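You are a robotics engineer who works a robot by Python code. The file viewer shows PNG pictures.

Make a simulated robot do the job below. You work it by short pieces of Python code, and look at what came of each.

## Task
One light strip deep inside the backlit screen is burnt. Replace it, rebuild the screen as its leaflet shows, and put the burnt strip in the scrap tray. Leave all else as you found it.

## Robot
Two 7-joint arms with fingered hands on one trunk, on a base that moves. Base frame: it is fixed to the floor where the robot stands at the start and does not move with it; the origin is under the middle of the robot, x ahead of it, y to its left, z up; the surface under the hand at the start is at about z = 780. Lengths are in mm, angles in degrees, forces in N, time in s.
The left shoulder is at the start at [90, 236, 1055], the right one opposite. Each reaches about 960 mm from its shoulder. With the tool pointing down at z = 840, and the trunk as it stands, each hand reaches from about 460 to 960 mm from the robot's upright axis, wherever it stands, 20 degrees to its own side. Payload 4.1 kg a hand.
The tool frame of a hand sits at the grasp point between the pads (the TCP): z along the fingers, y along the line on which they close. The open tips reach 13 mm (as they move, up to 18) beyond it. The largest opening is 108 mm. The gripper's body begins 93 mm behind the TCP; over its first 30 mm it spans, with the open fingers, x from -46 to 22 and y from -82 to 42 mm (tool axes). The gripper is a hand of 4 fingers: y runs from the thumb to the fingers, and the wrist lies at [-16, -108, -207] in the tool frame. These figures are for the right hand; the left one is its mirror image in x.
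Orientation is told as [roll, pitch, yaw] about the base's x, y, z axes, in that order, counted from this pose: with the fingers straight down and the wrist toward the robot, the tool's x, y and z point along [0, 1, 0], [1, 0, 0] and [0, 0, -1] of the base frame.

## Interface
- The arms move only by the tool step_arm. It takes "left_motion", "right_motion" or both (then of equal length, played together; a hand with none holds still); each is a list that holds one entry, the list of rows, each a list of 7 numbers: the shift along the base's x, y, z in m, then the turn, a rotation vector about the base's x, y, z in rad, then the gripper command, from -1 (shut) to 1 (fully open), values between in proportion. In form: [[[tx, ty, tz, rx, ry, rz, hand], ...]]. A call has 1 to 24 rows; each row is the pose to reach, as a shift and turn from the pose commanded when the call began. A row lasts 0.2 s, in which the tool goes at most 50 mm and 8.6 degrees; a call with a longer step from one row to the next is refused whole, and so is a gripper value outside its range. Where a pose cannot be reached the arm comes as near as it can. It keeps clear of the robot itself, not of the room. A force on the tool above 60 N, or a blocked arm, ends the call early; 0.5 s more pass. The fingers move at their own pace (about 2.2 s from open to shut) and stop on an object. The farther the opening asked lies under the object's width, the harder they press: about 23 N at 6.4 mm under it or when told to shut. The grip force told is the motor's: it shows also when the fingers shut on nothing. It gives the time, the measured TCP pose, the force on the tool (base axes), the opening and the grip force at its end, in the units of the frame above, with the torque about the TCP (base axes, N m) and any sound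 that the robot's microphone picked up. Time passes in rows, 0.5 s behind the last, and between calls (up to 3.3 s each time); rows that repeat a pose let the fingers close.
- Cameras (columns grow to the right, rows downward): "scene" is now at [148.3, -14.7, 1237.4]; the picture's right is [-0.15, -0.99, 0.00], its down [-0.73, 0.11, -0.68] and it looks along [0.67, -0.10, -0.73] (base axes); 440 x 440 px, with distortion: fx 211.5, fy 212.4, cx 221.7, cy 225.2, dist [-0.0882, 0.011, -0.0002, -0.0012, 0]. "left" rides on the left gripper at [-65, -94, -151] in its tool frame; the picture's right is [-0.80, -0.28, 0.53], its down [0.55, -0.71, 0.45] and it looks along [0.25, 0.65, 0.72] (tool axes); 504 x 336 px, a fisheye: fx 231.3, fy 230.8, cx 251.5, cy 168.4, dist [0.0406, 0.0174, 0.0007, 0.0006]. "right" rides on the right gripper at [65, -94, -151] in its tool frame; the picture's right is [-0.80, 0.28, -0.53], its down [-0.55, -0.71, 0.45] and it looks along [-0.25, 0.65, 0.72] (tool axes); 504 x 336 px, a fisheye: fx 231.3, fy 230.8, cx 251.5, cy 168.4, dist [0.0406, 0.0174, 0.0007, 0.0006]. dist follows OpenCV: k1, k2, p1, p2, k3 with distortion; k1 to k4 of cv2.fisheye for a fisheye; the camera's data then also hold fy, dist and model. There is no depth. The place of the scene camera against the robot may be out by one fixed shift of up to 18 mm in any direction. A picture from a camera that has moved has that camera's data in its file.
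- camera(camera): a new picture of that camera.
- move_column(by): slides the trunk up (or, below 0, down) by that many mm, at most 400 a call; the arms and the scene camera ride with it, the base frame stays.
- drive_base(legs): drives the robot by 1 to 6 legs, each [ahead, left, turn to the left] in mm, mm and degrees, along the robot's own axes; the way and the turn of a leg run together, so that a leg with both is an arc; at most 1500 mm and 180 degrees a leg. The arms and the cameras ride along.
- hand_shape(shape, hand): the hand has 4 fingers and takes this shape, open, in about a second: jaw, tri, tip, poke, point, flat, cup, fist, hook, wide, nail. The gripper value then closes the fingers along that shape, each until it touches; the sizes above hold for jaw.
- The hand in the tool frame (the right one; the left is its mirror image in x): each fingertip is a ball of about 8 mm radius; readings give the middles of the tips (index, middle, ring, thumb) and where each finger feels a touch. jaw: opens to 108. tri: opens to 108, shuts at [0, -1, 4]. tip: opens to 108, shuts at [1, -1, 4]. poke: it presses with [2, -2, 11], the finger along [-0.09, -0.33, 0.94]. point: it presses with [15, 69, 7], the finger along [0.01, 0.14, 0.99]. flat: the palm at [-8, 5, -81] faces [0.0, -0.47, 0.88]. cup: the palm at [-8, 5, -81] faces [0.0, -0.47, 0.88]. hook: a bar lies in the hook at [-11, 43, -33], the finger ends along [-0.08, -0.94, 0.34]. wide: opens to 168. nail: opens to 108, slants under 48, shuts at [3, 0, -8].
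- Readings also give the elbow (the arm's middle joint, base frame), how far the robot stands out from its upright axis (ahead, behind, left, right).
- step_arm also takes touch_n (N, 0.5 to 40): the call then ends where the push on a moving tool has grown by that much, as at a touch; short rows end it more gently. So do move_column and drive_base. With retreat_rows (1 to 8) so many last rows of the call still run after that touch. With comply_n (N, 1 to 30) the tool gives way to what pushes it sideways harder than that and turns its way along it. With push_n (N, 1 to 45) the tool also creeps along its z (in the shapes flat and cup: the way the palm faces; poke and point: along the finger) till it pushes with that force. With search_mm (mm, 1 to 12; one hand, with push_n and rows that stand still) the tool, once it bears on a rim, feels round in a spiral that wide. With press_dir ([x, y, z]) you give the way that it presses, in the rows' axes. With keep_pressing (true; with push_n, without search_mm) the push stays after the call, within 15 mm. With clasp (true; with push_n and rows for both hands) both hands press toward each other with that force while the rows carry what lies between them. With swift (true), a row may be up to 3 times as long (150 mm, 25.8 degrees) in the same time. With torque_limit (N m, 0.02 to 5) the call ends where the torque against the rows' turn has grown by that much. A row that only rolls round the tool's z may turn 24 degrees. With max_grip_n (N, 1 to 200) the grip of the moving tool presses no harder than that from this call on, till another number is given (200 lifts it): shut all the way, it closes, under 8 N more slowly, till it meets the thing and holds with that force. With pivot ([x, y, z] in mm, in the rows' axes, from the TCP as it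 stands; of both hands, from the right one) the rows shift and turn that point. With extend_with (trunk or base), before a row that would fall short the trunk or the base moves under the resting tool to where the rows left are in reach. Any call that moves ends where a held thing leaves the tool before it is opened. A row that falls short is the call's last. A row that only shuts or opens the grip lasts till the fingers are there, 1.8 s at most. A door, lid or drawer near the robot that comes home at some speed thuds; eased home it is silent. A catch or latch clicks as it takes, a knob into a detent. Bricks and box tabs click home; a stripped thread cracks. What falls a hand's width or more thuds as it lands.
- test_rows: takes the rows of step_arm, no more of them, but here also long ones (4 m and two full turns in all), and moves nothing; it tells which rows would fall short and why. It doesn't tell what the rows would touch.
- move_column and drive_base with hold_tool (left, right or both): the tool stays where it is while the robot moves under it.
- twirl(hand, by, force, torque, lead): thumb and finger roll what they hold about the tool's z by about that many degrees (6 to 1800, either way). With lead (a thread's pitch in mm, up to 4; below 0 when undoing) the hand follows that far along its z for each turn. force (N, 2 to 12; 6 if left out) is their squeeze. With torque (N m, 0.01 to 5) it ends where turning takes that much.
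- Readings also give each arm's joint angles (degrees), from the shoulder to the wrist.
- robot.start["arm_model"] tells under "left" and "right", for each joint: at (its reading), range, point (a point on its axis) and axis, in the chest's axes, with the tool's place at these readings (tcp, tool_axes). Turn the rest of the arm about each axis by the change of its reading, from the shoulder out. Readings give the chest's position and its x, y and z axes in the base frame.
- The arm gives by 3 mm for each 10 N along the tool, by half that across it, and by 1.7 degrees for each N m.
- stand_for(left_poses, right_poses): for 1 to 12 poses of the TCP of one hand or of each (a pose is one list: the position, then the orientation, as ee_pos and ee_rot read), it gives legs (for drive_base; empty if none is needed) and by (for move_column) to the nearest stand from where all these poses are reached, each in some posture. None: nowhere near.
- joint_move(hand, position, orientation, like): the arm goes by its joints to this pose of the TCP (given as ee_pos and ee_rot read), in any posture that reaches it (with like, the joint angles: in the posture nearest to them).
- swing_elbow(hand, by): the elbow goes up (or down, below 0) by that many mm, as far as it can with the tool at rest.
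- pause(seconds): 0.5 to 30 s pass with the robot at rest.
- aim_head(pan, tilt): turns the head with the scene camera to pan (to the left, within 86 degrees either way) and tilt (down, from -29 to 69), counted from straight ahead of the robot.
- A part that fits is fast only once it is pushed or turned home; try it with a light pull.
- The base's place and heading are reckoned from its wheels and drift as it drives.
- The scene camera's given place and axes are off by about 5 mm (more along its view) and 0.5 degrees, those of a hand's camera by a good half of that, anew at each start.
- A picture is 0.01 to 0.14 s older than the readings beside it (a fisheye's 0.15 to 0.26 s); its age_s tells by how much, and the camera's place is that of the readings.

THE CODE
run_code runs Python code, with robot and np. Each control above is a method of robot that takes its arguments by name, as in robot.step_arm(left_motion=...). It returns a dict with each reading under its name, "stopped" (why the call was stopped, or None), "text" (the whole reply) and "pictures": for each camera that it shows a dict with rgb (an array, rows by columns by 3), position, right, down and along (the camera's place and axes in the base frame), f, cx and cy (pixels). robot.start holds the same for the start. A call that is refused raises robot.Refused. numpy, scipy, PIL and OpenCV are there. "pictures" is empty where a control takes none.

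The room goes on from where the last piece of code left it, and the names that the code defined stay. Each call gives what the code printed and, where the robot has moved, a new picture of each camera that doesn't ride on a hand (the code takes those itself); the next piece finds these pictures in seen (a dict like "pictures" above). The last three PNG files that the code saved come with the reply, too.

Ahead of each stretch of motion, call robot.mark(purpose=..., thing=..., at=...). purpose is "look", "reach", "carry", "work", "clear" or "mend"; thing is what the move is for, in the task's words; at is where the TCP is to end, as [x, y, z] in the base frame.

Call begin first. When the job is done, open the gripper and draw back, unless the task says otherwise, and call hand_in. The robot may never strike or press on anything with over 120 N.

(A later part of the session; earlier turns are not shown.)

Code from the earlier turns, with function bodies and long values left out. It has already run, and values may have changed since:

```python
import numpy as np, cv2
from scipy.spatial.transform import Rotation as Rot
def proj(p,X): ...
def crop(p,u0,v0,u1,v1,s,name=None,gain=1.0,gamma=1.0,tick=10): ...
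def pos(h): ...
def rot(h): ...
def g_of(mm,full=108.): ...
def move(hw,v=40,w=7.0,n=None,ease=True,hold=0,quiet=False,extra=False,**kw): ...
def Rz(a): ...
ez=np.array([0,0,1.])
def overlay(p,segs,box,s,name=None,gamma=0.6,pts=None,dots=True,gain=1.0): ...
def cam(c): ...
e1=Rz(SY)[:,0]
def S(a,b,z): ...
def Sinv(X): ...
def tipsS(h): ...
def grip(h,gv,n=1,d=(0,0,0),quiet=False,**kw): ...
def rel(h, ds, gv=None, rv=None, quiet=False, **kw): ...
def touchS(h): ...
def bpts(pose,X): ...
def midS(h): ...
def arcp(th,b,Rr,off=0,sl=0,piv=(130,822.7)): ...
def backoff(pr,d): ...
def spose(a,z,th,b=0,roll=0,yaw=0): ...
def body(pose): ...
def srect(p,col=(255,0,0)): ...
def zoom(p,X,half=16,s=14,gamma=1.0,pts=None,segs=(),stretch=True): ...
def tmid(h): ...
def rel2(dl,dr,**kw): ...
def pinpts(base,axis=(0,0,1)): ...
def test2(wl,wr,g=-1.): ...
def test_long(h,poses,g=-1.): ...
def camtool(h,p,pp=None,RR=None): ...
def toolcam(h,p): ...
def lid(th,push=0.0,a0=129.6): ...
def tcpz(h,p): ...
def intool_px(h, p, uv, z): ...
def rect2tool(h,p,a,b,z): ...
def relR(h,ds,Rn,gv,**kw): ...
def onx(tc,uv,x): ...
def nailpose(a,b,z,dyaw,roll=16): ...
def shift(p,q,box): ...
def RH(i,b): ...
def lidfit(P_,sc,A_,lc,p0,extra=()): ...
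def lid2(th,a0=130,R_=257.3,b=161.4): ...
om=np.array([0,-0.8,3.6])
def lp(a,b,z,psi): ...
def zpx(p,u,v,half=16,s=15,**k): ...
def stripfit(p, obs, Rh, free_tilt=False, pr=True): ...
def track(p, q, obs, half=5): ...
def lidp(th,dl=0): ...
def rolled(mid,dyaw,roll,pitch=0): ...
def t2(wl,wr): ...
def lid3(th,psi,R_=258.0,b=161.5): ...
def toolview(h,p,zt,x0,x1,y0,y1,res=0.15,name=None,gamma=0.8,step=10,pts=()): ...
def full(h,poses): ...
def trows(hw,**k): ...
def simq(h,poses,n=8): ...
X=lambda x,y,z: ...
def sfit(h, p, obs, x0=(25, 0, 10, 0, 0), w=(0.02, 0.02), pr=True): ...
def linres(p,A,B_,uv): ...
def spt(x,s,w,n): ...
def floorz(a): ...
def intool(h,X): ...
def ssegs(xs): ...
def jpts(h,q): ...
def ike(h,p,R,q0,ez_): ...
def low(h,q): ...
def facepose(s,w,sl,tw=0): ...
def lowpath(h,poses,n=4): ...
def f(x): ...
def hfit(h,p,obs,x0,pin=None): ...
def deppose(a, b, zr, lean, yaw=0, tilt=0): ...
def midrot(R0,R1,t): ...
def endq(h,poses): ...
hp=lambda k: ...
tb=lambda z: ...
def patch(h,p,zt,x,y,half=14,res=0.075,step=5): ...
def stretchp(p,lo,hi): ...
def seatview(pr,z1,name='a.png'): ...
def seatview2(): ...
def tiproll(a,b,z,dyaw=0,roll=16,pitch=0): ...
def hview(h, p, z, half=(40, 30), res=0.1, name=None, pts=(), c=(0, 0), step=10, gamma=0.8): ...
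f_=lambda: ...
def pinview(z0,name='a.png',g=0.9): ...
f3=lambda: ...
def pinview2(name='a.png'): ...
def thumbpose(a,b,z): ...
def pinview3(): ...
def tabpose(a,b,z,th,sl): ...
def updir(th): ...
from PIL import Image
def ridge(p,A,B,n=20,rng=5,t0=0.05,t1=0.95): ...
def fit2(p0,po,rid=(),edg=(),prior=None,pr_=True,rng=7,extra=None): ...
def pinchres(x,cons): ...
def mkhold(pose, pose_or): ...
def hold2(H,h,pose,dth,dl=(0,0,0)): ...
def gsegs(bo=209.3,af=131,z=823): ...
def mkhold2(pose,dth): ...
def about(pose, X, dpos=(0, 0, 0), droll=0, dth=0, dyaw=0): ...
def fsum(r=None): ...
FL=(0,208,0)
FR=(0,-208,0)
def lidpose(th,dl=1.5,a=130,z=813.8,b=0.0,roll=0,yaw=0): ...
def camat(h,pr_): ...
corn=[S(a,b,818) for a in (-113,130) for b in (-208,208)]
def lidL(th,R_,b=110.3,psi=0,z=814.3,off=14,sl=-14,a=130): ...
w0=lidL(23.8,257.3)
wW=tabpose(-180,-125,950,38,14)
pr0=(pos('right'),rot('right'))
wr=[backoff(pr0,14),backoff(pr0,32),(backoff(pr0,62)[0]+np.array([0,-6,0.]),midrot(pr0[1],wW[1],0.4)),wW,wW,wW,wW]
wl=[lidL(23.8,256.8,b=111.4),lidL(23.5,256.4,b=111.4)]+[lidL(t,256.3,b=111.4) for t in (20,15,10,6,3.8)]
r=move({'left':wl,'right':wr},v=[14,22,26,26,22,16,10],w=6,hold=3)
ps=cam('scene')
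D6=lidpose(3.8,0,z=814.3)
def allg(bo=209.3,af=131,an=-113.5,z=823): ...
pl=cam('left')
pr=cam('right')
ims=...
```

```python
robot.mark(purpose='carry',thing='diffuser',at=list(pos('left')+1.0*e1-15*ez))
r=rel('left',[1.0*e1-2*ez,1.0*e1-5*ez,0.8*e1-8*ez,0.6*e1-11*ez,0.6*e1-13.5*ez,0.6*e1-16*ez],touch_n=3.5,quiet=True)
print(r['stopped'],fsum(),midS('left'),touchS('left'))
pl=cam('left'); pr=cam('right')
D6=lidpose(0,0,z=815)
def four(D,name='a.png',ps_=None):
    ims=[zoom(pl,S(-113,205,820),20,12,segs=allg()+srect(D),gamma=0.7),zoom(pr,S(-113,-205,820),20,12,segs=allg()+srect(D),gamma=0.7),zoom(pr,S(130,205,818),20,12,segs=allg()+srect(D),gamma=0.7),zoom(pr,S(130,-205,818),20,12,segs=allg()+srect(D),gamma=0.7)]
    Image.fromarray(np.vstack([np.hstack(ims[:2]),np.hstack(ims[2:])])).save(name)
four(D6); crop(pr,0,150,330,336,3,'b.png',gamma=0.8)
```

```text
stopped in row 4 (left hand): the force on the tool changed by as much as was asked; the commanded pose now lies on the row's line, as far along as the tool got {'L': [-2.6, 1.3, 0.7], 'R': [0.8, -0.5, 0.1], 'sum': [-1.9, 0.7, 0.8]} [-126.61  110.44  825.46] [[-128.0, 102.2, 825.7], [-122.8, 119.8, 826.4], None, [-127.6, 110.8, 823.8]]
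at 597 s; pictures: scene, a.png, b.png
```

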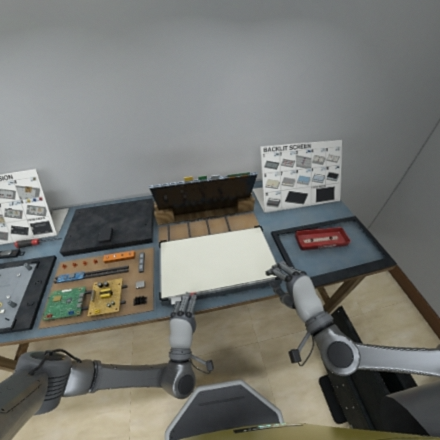

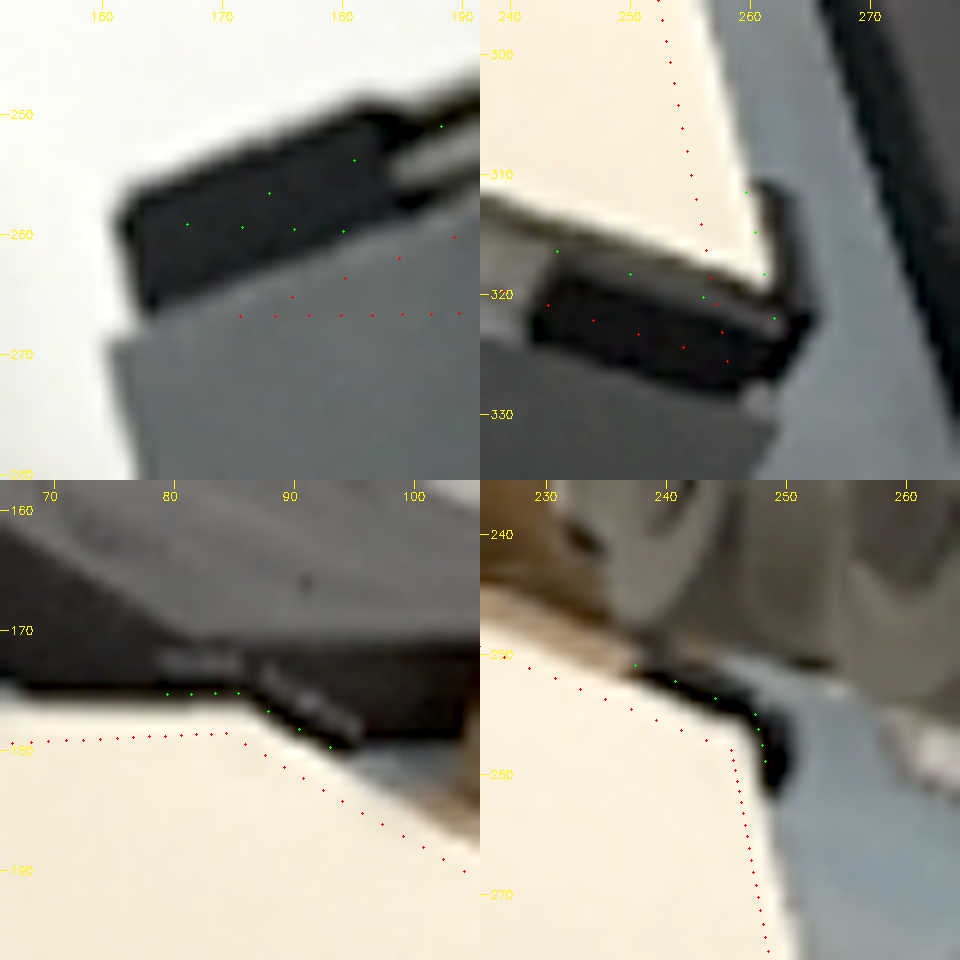

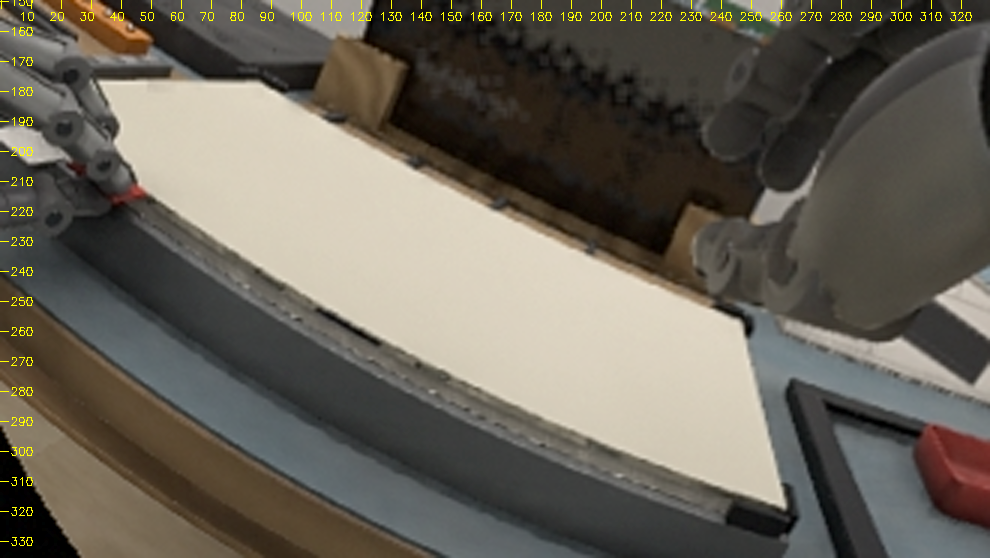

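```python
r=rel('left',[-1.5*ez,-3*ez,-3*ez,-3*ez],quiet=True)
print(r['stopped'],fsum(),midS('left'),touchS('left'))
pl=cam('left'); pr=cam('right'); four(D6)
```

```text
None {'L': [-3.0, 0.6, 0.9], 'R': [0.3, -0.1, 0.4], 'sum': [-2.7, 0.5, 1.3]} [-126.83  111.09  822.66] [[-127.5, 102.3, 823.4], [-121.1, 116.9, 823.2], None, [-127.6, 111.0, 820.8]]
at 598 s; pictures: scene, a.png
```

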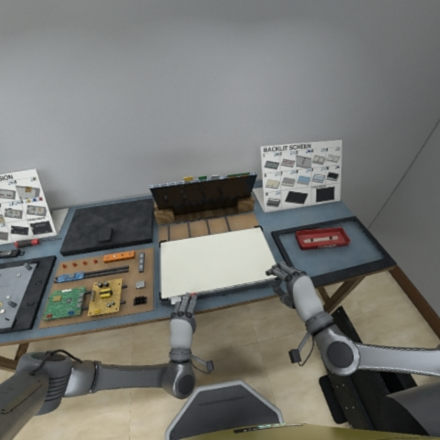

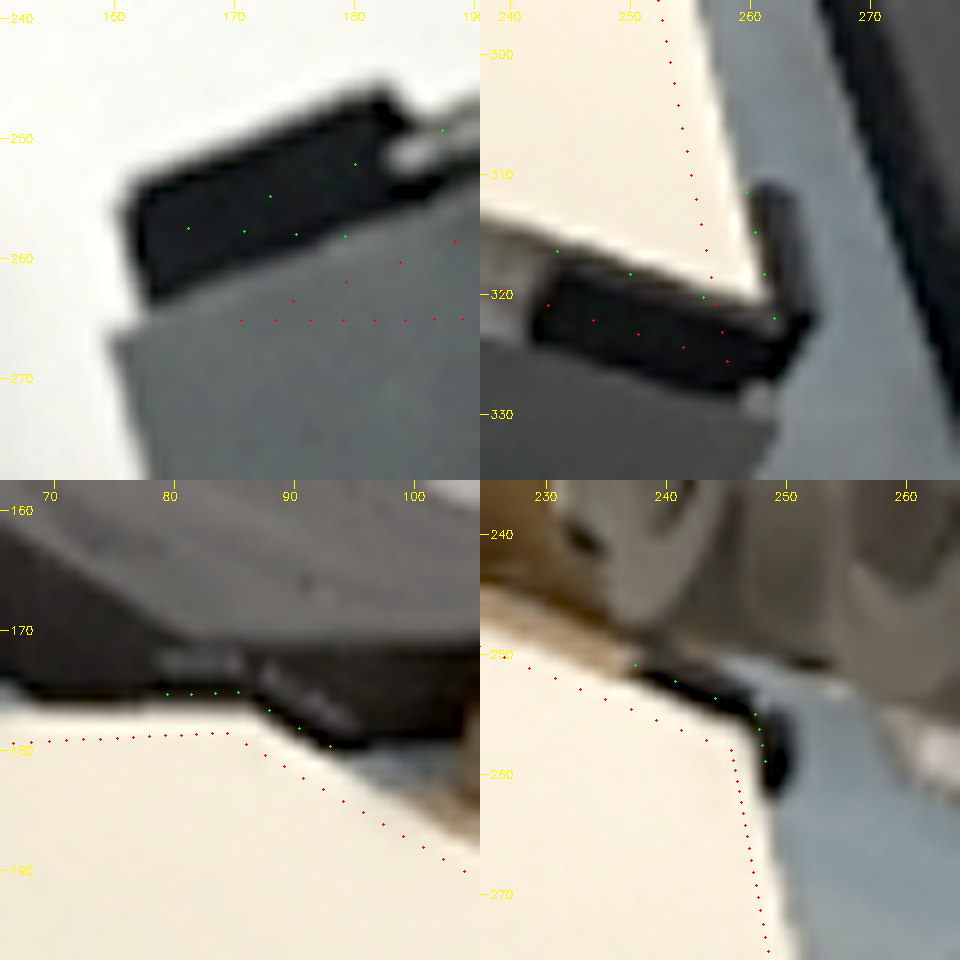

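```python
r=rel('left',[-0.4*e1-2.5*ez,-0.7*e1-5*ez,-0.7*e1-6.8*ez,-0.7*e1-6.8*ez,-0.7*e1-6.8*ez],quiet=True)
print(r['stopped'],fsum(),midS('left'),touchS('left'))
pl=cam('left'); pr=cam('right'); four(D6); crop(pr,0,150,330,336,3,'b.png',gamma=0.8)
```

```text
None {'L': [-1.3, 0.1, 0.9], 'R': [-0.4, -0.1, -0.5], 'sum': [-1.7, -0.0, 0.5]} [-125.65  111.09  815.58] [[-126.3, 102.6, 816.3], [-121.9, 121.2, 816.3], None, [-128.5, 110.3, 814.8]]
at 599 s; pictures: scene, a.png, b.png
```

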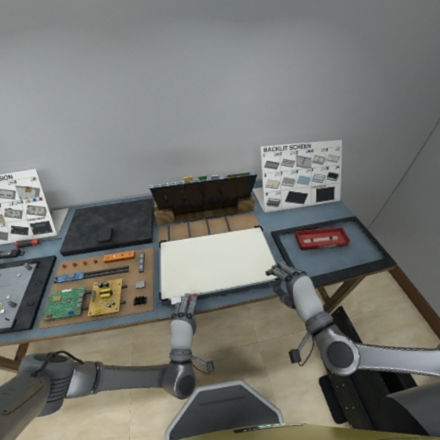

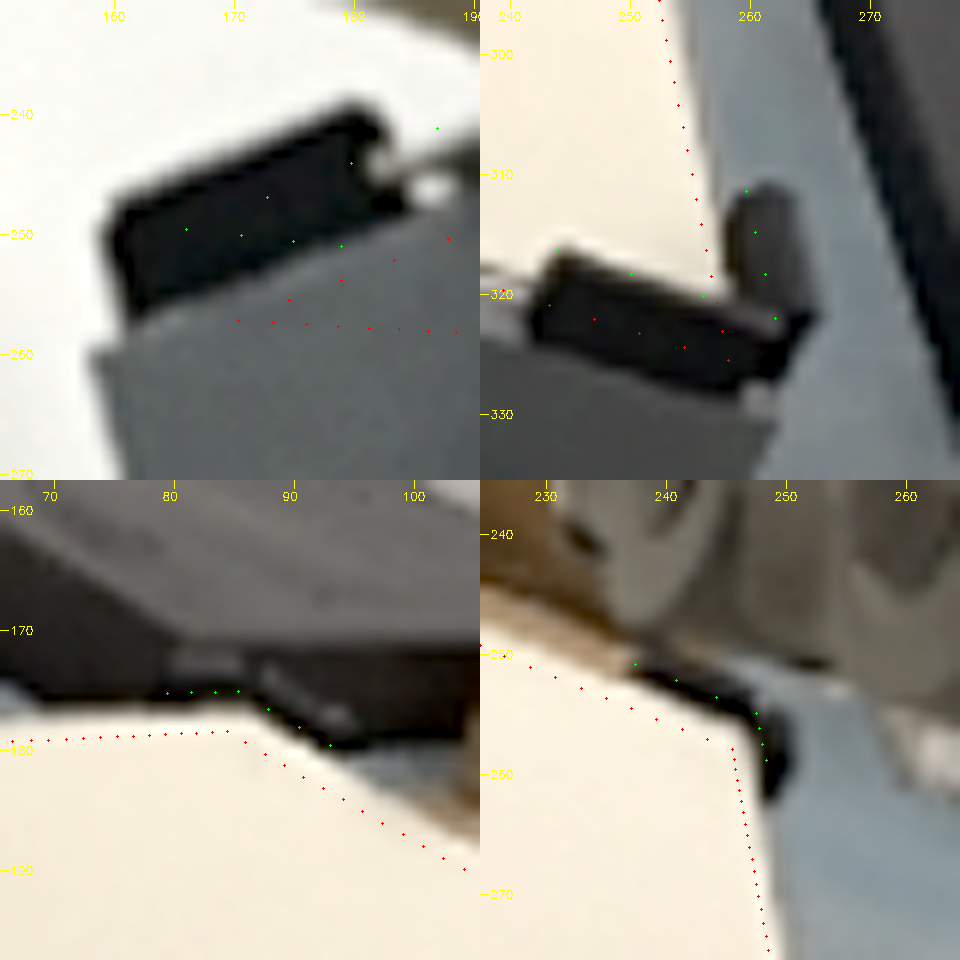

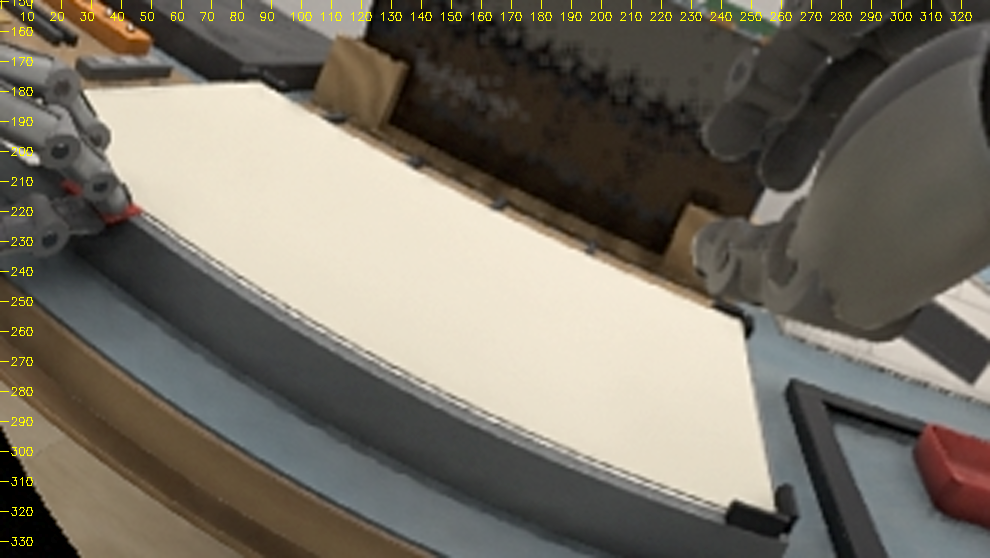

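```python
ps=cam('scene'); pr=cam('right'); pl=cam('left')
Y=[S(224.7,75.5,1045.5),S(224,43.7,1046.4),S(224.6,22.7,1041),S(224.2,-9.2,1041.5)]
ims=[zoom(p,S(224,35,1040),26,9,pts=Y,gamma=0.8) for p in (ps,pr)]
Image.fromarray(np.hstack(ims)).save('a.png')
pr0=(pos('left'),rot('left'))
wl=[backoff(pr0,14),backoff(pr0,32),tabpose(-168,103,875,28,-14),tabpose(-80,85,1005,52,-14),tabpose(90,66,1092,68,-14),tabpose(195,59.6,1094,71,-14),tabpose(215.5,59.6,1070,70,-14)]
print(trows({'left':wl},v=[14,22,36,44,44,36,18],w=7.5)); print(simq('left',wl))
```

```text
(18, ['every row is in reach'])
[([17.0, 27.0, -88.0, 75.0, -97.0, -90.0, 138.0], np.float64(0.0)), ([15.0, 28.0, -88.0, 77.0, -99.0, -90.0, 137.0], np.float64(0.0)), ([14.0, 33.0, -87.0, 99.0, -87.0, -82.0, 121.0], np.float64(0.0)), ([24.0, 31.0, -71.0, 128.0, -41.0, -82.0, 86.0], np.float64(0.0)), ([44.0, 23.0, -45.0, 113.0, 2.0, -84.0, 69.0], np.float64(0.0)), ([53.0, 21.0, -42.0, 92.0, 11.0, -72.0, 65.0], np.float64(0.0)), ([52.0, 20.0, -43.0, 86.0, 9.0, -66.0, 65.0], np.float64(0.0))]
at 599 s; pictures: scene, a.png
```

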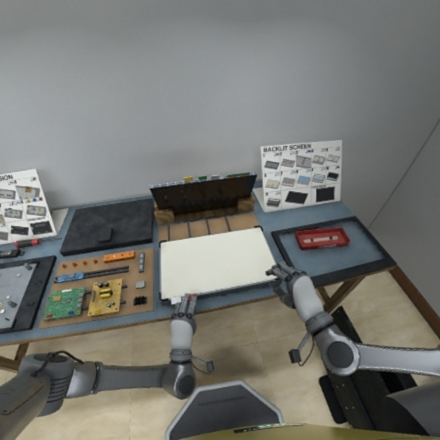

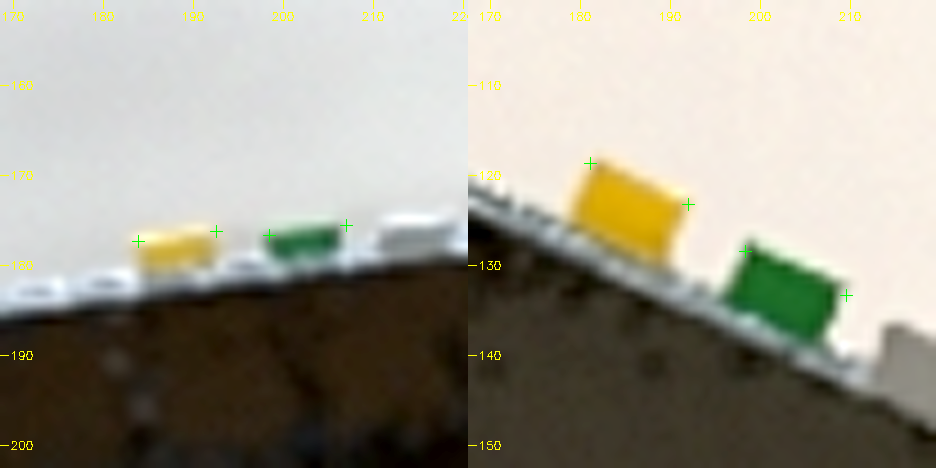

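```python
robot.mark(purpose='clear',thing='diffuser',at=list(wl[1][0]))
r=grip('left',g_of(16),n=1,d=(0,0,0),quiet=True); print(r['left_opening'],fsum(),midS('left'),r.get('left_touch'))
pr0=(pos('left'),rot('left'))
tg=(226.3,59.6,1040.4)
wl=[backoff(pr0,14),backoff(pr0,32),tabpose(-168,103,875,28,-14),tabpose(-80,85,1005,52,-14),tabpose(90,66,1092,68,-14),tabpose(195,59.6,1094,71,-14),tabpose(tg[0]-10.3,59.6,tg[2]+28.2,70,-14),tabpose(*tg,70,-14)]
vv=[14,22,36,44,44,36,22,12]
n,t=trows({'left':wl},v=vv,w=7.5,hold=2); print(n,t)
if n<=24 and t==['every row is in reach']:
    robot.mark(purpose='reach',thing='grey film',at=list(wl[-1][0]))
    r=move({'left':wl},v=vv,w=7.5,hold=2); print(midS('left'),tipsS('left'),r.get('left_touch'))
    pl=cam('left'); pr=cam('right'); ps=cam('scene')
    crop(pl,200,150,340,250,6,'a.png'); crop(pr,0,150,330,336,3,'b.png',gamma=0.8); crop(ps,140,200,300,320,6,'c.png')
```

```text
17.6 {'L': [-0.8, 0.2, 0.9], 'R': [0.1, -0.0, -0.1], 'sum': [-0.6, 0.2, 0.8]} [-125.76  112.29  815.78] None
22 ['every row is in reach']
t 605.3 stopped: None
  left [817.6, 27.0, 1044.3] [-13.7, -19.9, 3.4] F [-0.1, 0.9, -0.3] T [-0.03, -0.02, -0.01] open 17.7 gf 0.1
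  * left_mean force : [-0.46, 0.08, 0.08]
  * right_mean force : [-0.11, 0.08, 0.1]
  * left joints allow a turn about the tool's z of : [110.0, -110.0]
  * stops so far : 1
[ 227.38   60.34 1041.38] [[ 241.7   50.6 1048.3]
 [ 243.4   69.8 1044.2]
 [ 202.6  101.5 1090.2]
 [ 212.2   60.5 1036.5]] None
at 605 s; pictures: scene, a.png, b.png, c.png
```

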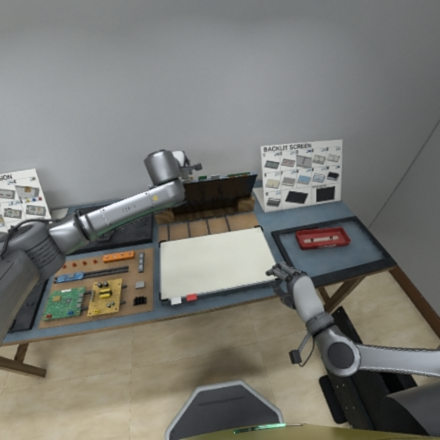

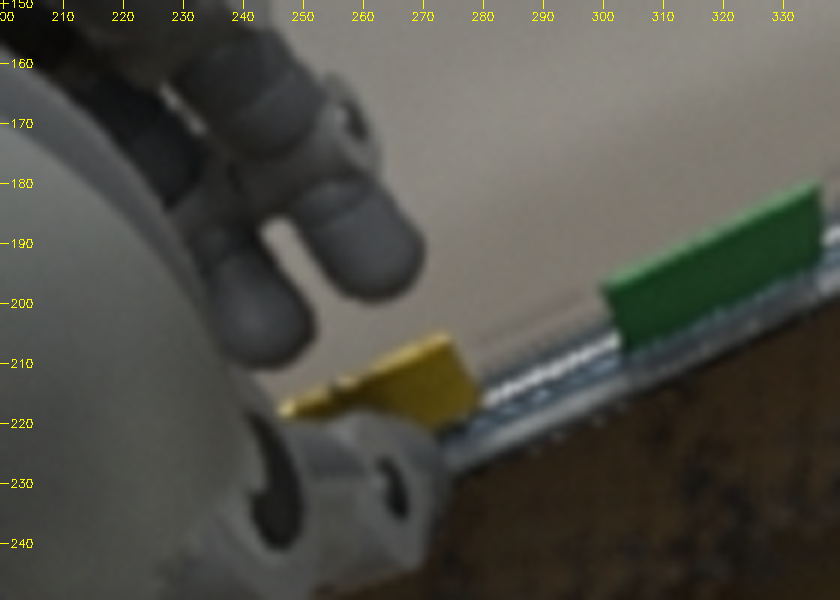

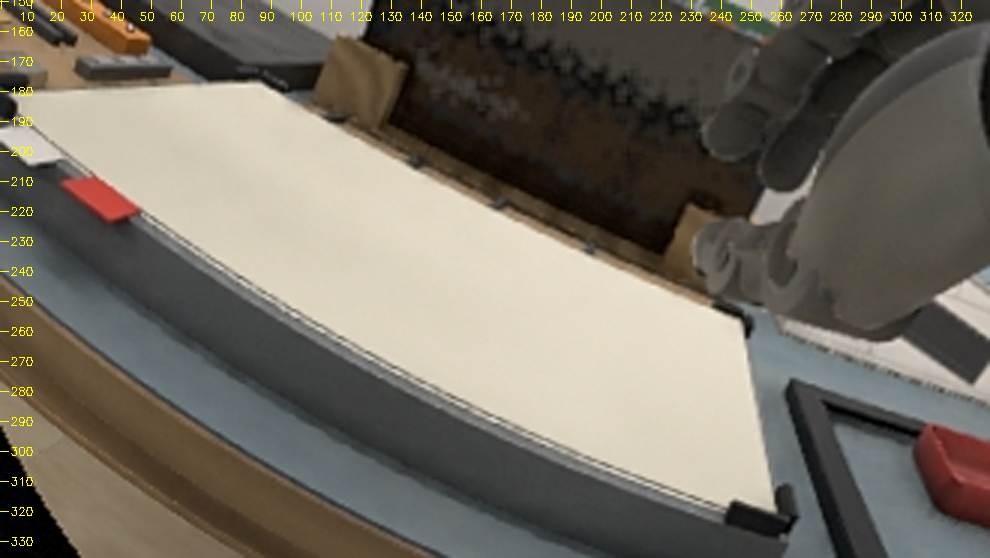

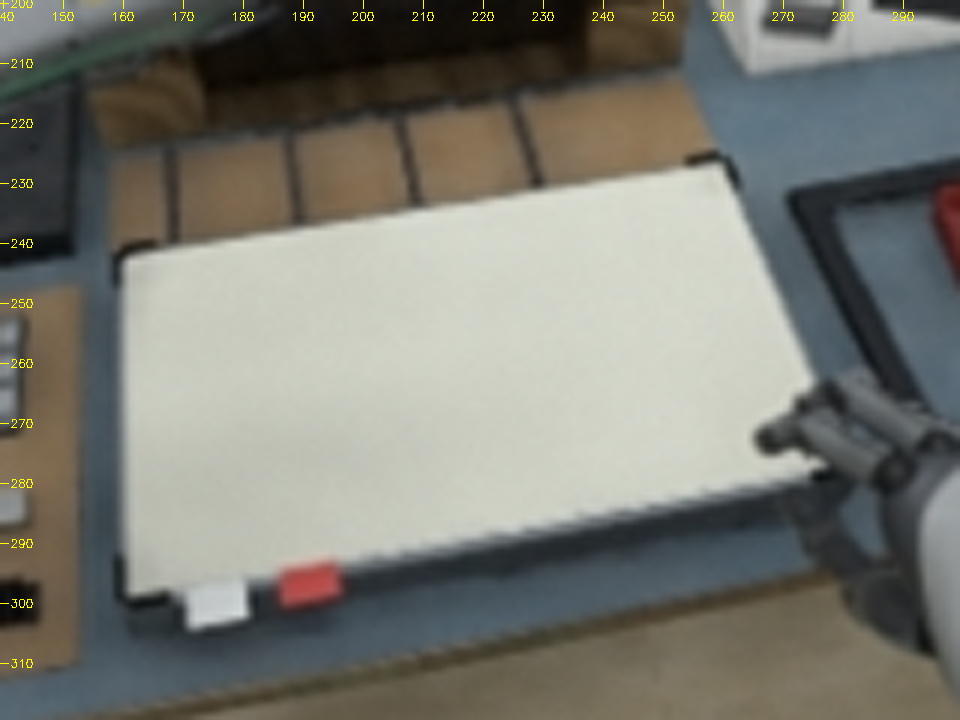

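```python
THING='grey film'
robot.mark(purpose='reach',thing='grey film',at=list(pos('left')))
r=grip('left',-1,n=2); print(midS('left'),touchS('left'))
pl=cam('left'); pr=cam('right')
crop(pl,200,150,340,250,6,'a.png')
m=midS('left'); G0=np.array(spose(m[0]+257.5*np.cos(np.radians(69.7)),m[2]-257.5*np.sin(np.radians(69.7)),69.7,b=m[1]-60),float); print(G0)
overlay(pl,srect(G0),(130,80,504,336),2.7,'b.png',gamma=0.9)
```

```text
t 607.0 stopped: None
  left [817.6, 26.9, 1044.1] [-13.7, -19.9, 3.4] F [-0.1, -0.5, -0.1] T [-0.06, -0.04, -0.02] open 0.0 gf 23.2
  * left_mean force : [-0.08, -0.08, 0.25]
  * left_touch : [[-10.3, -1.0, 3.9], [9.7, -0.9, 3.9], None, [-1.2, -2.0, 3.3]]
  * right_mean force : [0.0, -0.13, -0.22]
  * left joints allow a turn about the tool's z of : [110.0, -110.0]
  * stops so far : 1
[[ 231.1   50.3 1043.8]
 [ 231.4   67.6 1039.6]
 [ 200.6  102.2 1095.6]
 [ 219.4   58.8 1039.4]]
[ 225.34   58.9  1040.57] [[225.7, 49.9, 1042.5], [227.4, 69.4, 1038.1], None, [225.3, 58.9, 1040.7]]
[314.67  -1.1  799.07   0.    69.7    0.  ]
at 607 s; pictures: scene, a.png, b.png
```

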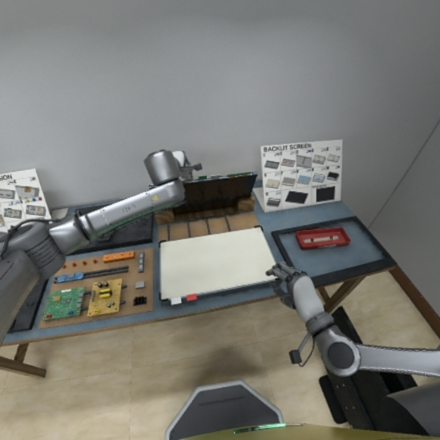

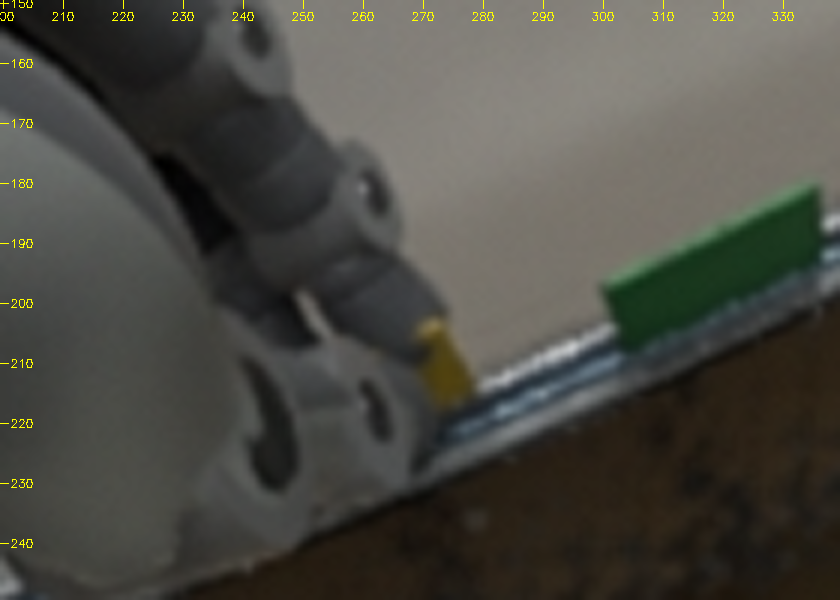

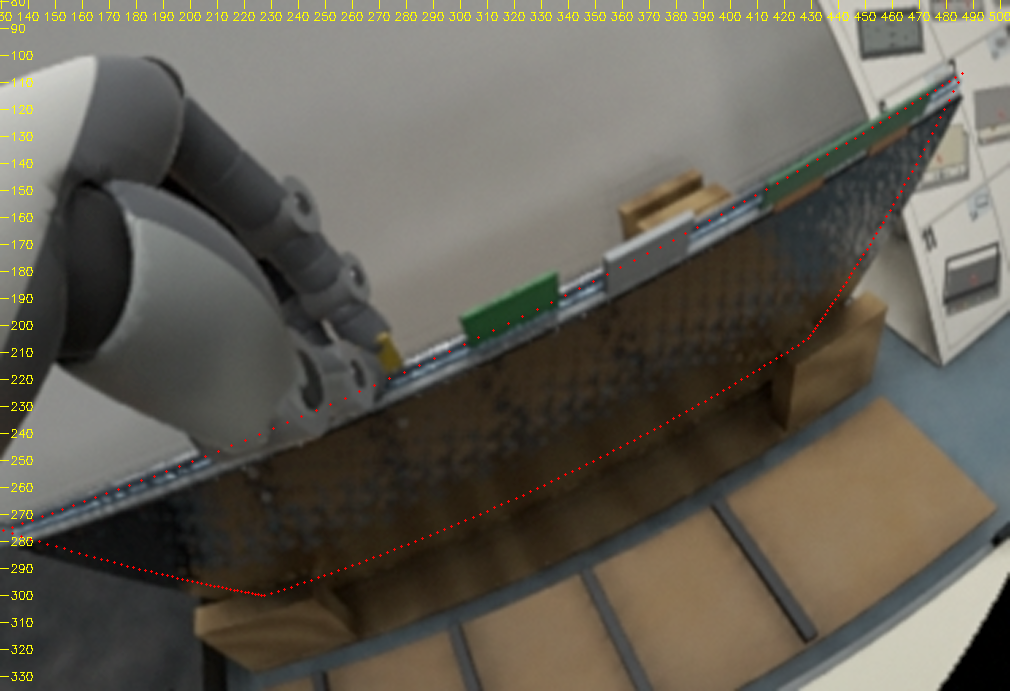

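```python
def mkhold1(h,pose,dth):
    po_=np.array(pose,float); po_[4]-=dth; R_,t_=body(pose); Ro,_=body(po_)
    return {h:(R_.T@(pos(h)+rot(h)@om-t_),Ro.T@rot(h))}
HG=mkhold1('left',G0,0); print(HG['left'][0].round(1))
b0=G0[1]
pth=[(spose(313.5,804,74,b=b0),0),(spose(311,825,80,b=b0),0),(spose(304,880,83,b=b0),2),(spose(290,980,85,b=b0),5),(spose(268,1085,86,b=b0),6)]
wl=[hold2(HG,'left',p,d) for p,d in pth]
n,t=trows({'left':wl},v=[18,30,40,42,34],w=6); print(n,t,simq('left',wl)[-1])
if t==['every row is in reach']:
    robot.mark(purpose='carry',thing='grey film',at=list(wl[-1][0]))
    r=move({'left':wl},v=[18,30,40,42,34],w=6,hold=3); print(midS('left'),touchS('left'))
    pl=cam('left'); pr=cam('right'); ps=cam('scene'); G1=np.array(pth[-1][0],float)
    overlay(pl,srect(G1),(100,60,504,336),2.5,'a.png',gamma=0.9)
    overlay(pr,srect(G1),(100,0,404,200),3.3,'b.png',gamma=0.9)
    overlay(ps,srect(G1),(110,60,310,250),5,'c.png',gamma=0.9)
```

```text
[-257.    61.1    1.2]
11 ['every row is in reach'] ([93.0, 32.0, -55.0, 70.0, 56.0, -75.0, 63.0], np.float64(0.0))
t 611.0 stopped: None
  left [842.7, 29.9, 1344.6] [-14.1, -9.3, 3.6] F [-0.5, 1.3, -0.5] T [0.01, 0.0, -0.01] open 0.0 gf 22.9
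  * left_mean force : [-0.16, -0.17, -0.35]
  * left_touch : [[-8.6, 0.0, 3.2], [10.2, -1.4, 2.6], None, [-1.4, -2.3, 3.7]]
  * right_mean force : [0.02, 0.18, 0.26]
  * left joints allow a turn about the tool's z of : [70.0, -50.0]
  * stops so far : 1
[ 249.83   61.47 1341.33] [[251.6, 53.3, 1343.6], [250.8, 71.6, 1339.4], None, [249.7, 60.1, 1341.0]]
at 611 s; pictures: scene, a.png, b.png, c.png
```

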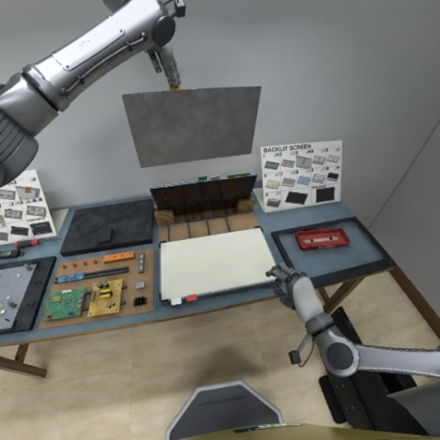

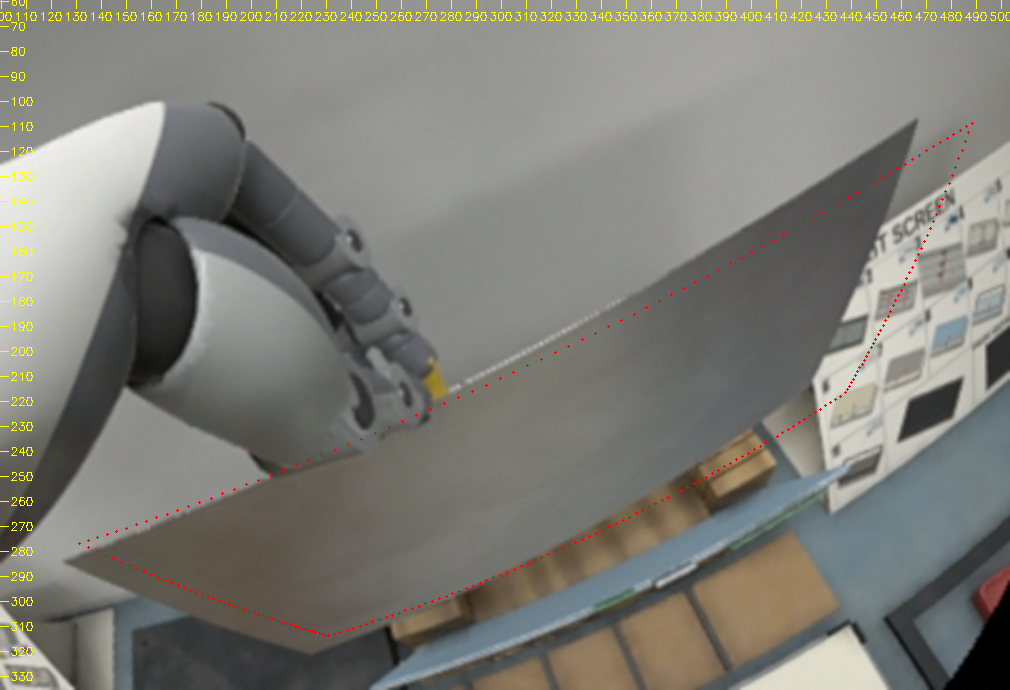

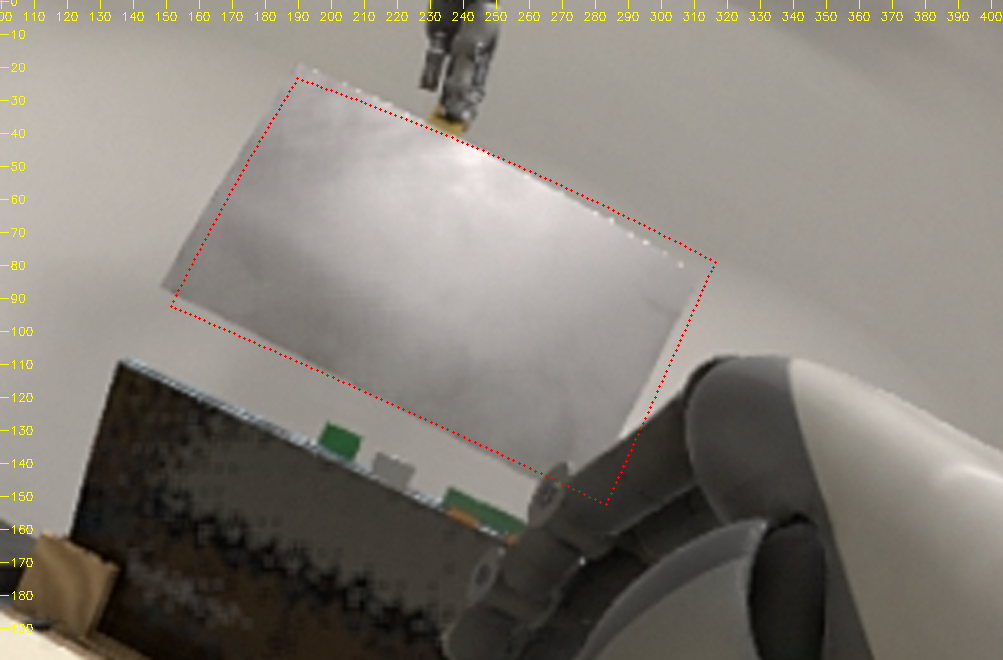

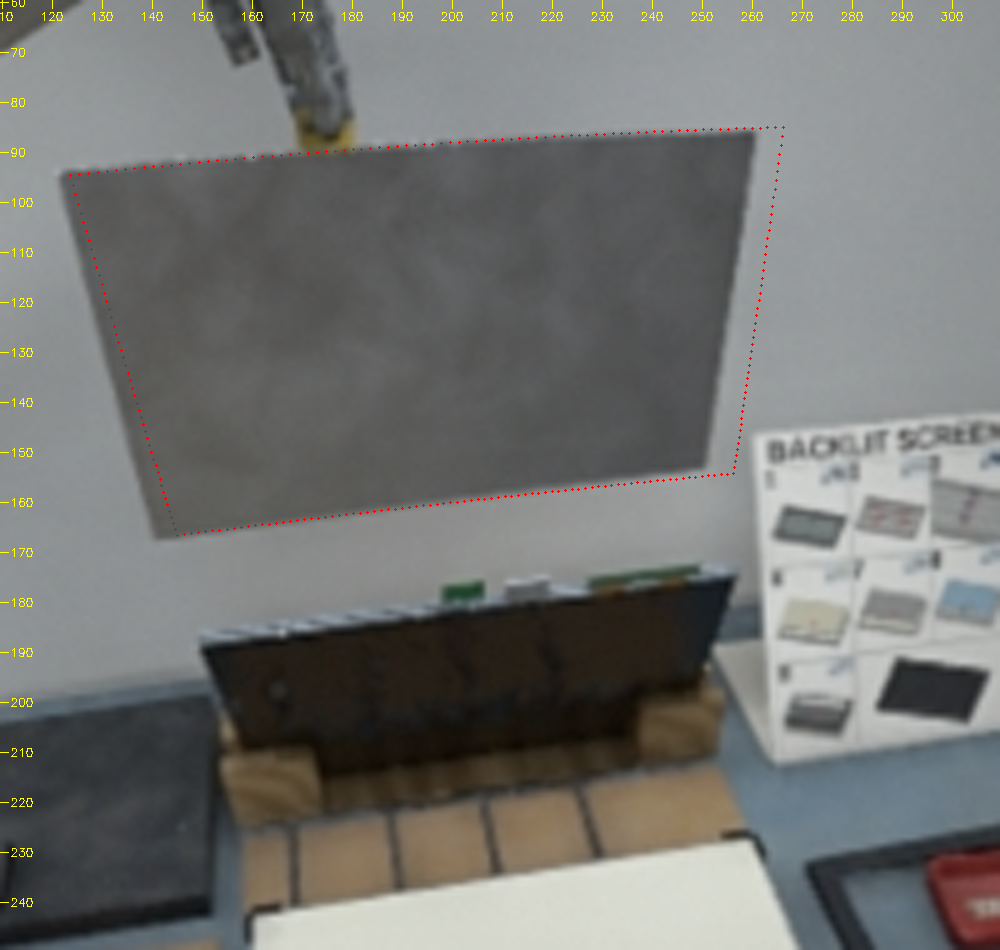

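```python
pl=cam('left'); pr=cam('right'); ps=cam('scene')
NL=(-241.5,208,0); NR=(-241.5,-208,0)
A=lambda *k:np.array(k,float)
po=[(pl,NL,A(124.5,283.5)),(pl,NR,A(466.3,106.8)),(pl,FL,A(224,320.5)),(ps,NL,A(121.3,94)),(ps,NR,A(260.5,86)),(ps,FL,A(140.8,167.3)),(ps,FR,A(250.8,153)),(pr,FL,A(148.3,86))]
CG={'left':A(-257.5,60,0)}
def cres(x,cons,s=(2.5,3,2)):
    R_,t_=body(x); r=[]
    for h,l0 in cons.items():
        l=R_.T@(S(*midS(h))-t_); r+=list((l-l0)/np.array(s))
    return r
def loc(x,h): R_,t_=body(x); return (R_.T@(S(*midS(h))-t_)).round(1)
G1f=fit2(G1,po,edg=[(pl,NL,FL,{}),(pl,NR,FR,dict(t1=0.5)),(pl,(-241.5,-60,0),NR,{}),(ps,NL,FL,{}),(ps,NR,FR,{}),(ps,FL,FR,{})],extra=lambda x:cres(x,CG)); print(loc(G1f,'left'),Sinv(bpts(G1f,[FL,FR])).round(1))
overlay(pl,srect(G1f),(100,60,504,336),2.5,'a.png',gamma=0.9)
```

```text
pose [ 273.6   13.3 1083.4    1.9   86.4    4.6] pts [[-0.5, 0.5], [0.4, -0.1], [-0.0, 0.6], [-0.4, -0.4], [0.8, 0.0], [-0.3, 0.2], [-0.2, 0.7], [-1.2, 1.9]] edges [(9, -0.2), (10, 0.2), (10, -0.0), (10, -0.1), (10, -0.3), (10, 0.0)]
[-256.9   58.3   -3.6] [[ 256.9  220.5 1090.1]
 [ 290.3 -194.  1076.6]]
at 611 s; pictures: a.png
```

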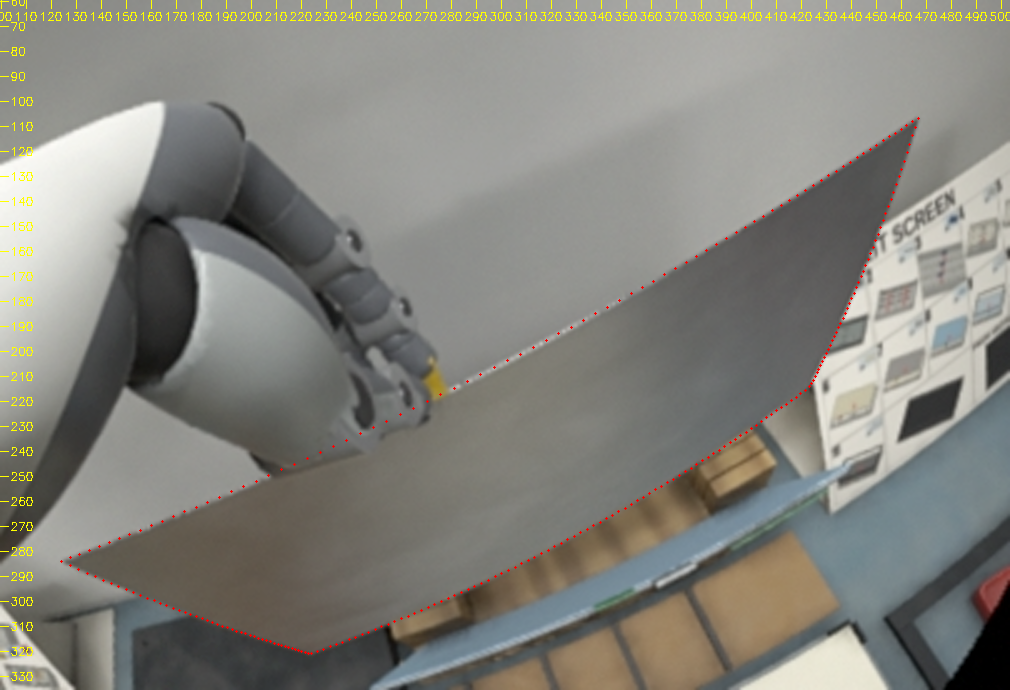

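```python
HG=mkhold1('left',G1f,6.4)
pth=[(spose(235,1085,86,b=11,roll=1.9,yaw=3),6.8),(spose(185,1070,85,b=9,roll=1.9,yaw=1),8),(spose(155,1000,83.5,b=7,roll=1.9,yaw=-0.5),9.5),(spose(132,905,82,b=6,roll=1.9,yaw=-1),10.5),(spose(118,850,81,b=5.5,roll=1.9,yaw=-1),11)]
wl=[hold2(HG,'left',p,d) for p,d in pth]; vv=[26,34,38,38,26]
n,t=trows({'left':wl},v=vv,w=5); print(n,t,simq('left',wl)[-1])
if t==['every row is in reach']:
    robot.mark(purpose='carry',thing='grey film',at=list(wl[-1][0]))
    r=move({'left':wl},v=vv,w=5,hold=3); print(midS('left'),touchS('left'))
    pl=cam('left'); pr=cam('right'); ps=cam('scene'); G2=np.array(pth[-1][0],float)
    overlay(pl,srect(G2),(100,60,504,336),2.5,'a.png',gamma=0.9)
    overlay(pr,srect(G2),(40,30,360,290),3,'b.png',gamma=0.9)
    overlay(ps,srect(G2),(120,150,320,320),5,'c.png',gamma=0.9)
```

```text
12 ['every row is in reach'] ([60.0, 40.0, -65.0, 118.0, 17.0, -77.0, 90.0], np.float64(0.0))
t 615.3 stopped: None
  left [666.7, 11.7, 1108.9] [-12.9, -19.2, -2.9] F [-0.3, -0.4, -0.8] T [0.01, 0.0, -0.02] open 0.0 gf 22.9
  * left_mean force : [0.22, -0.02, -0.39]
  * left_touch : [[-9.0, 0.8, 3.1], [11.7, -2.2, 2.1], None, [-1.0, -2.5, 3.4]]
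  * right_mean force : [-0.03, 0.06, -0.1]
  * left joints allow a turn about the tool's z of : [70.0, -80.0]
  * stops so far : 1
[  73.85   54.16 1105.47] [[74.7, 45.2, 1108.2], [75.3, 65.6, 1103.8], None, [73.1, 53.1, 1105.2]]
at 615 s; pictures: scene, a.png, b.png, c.png
```

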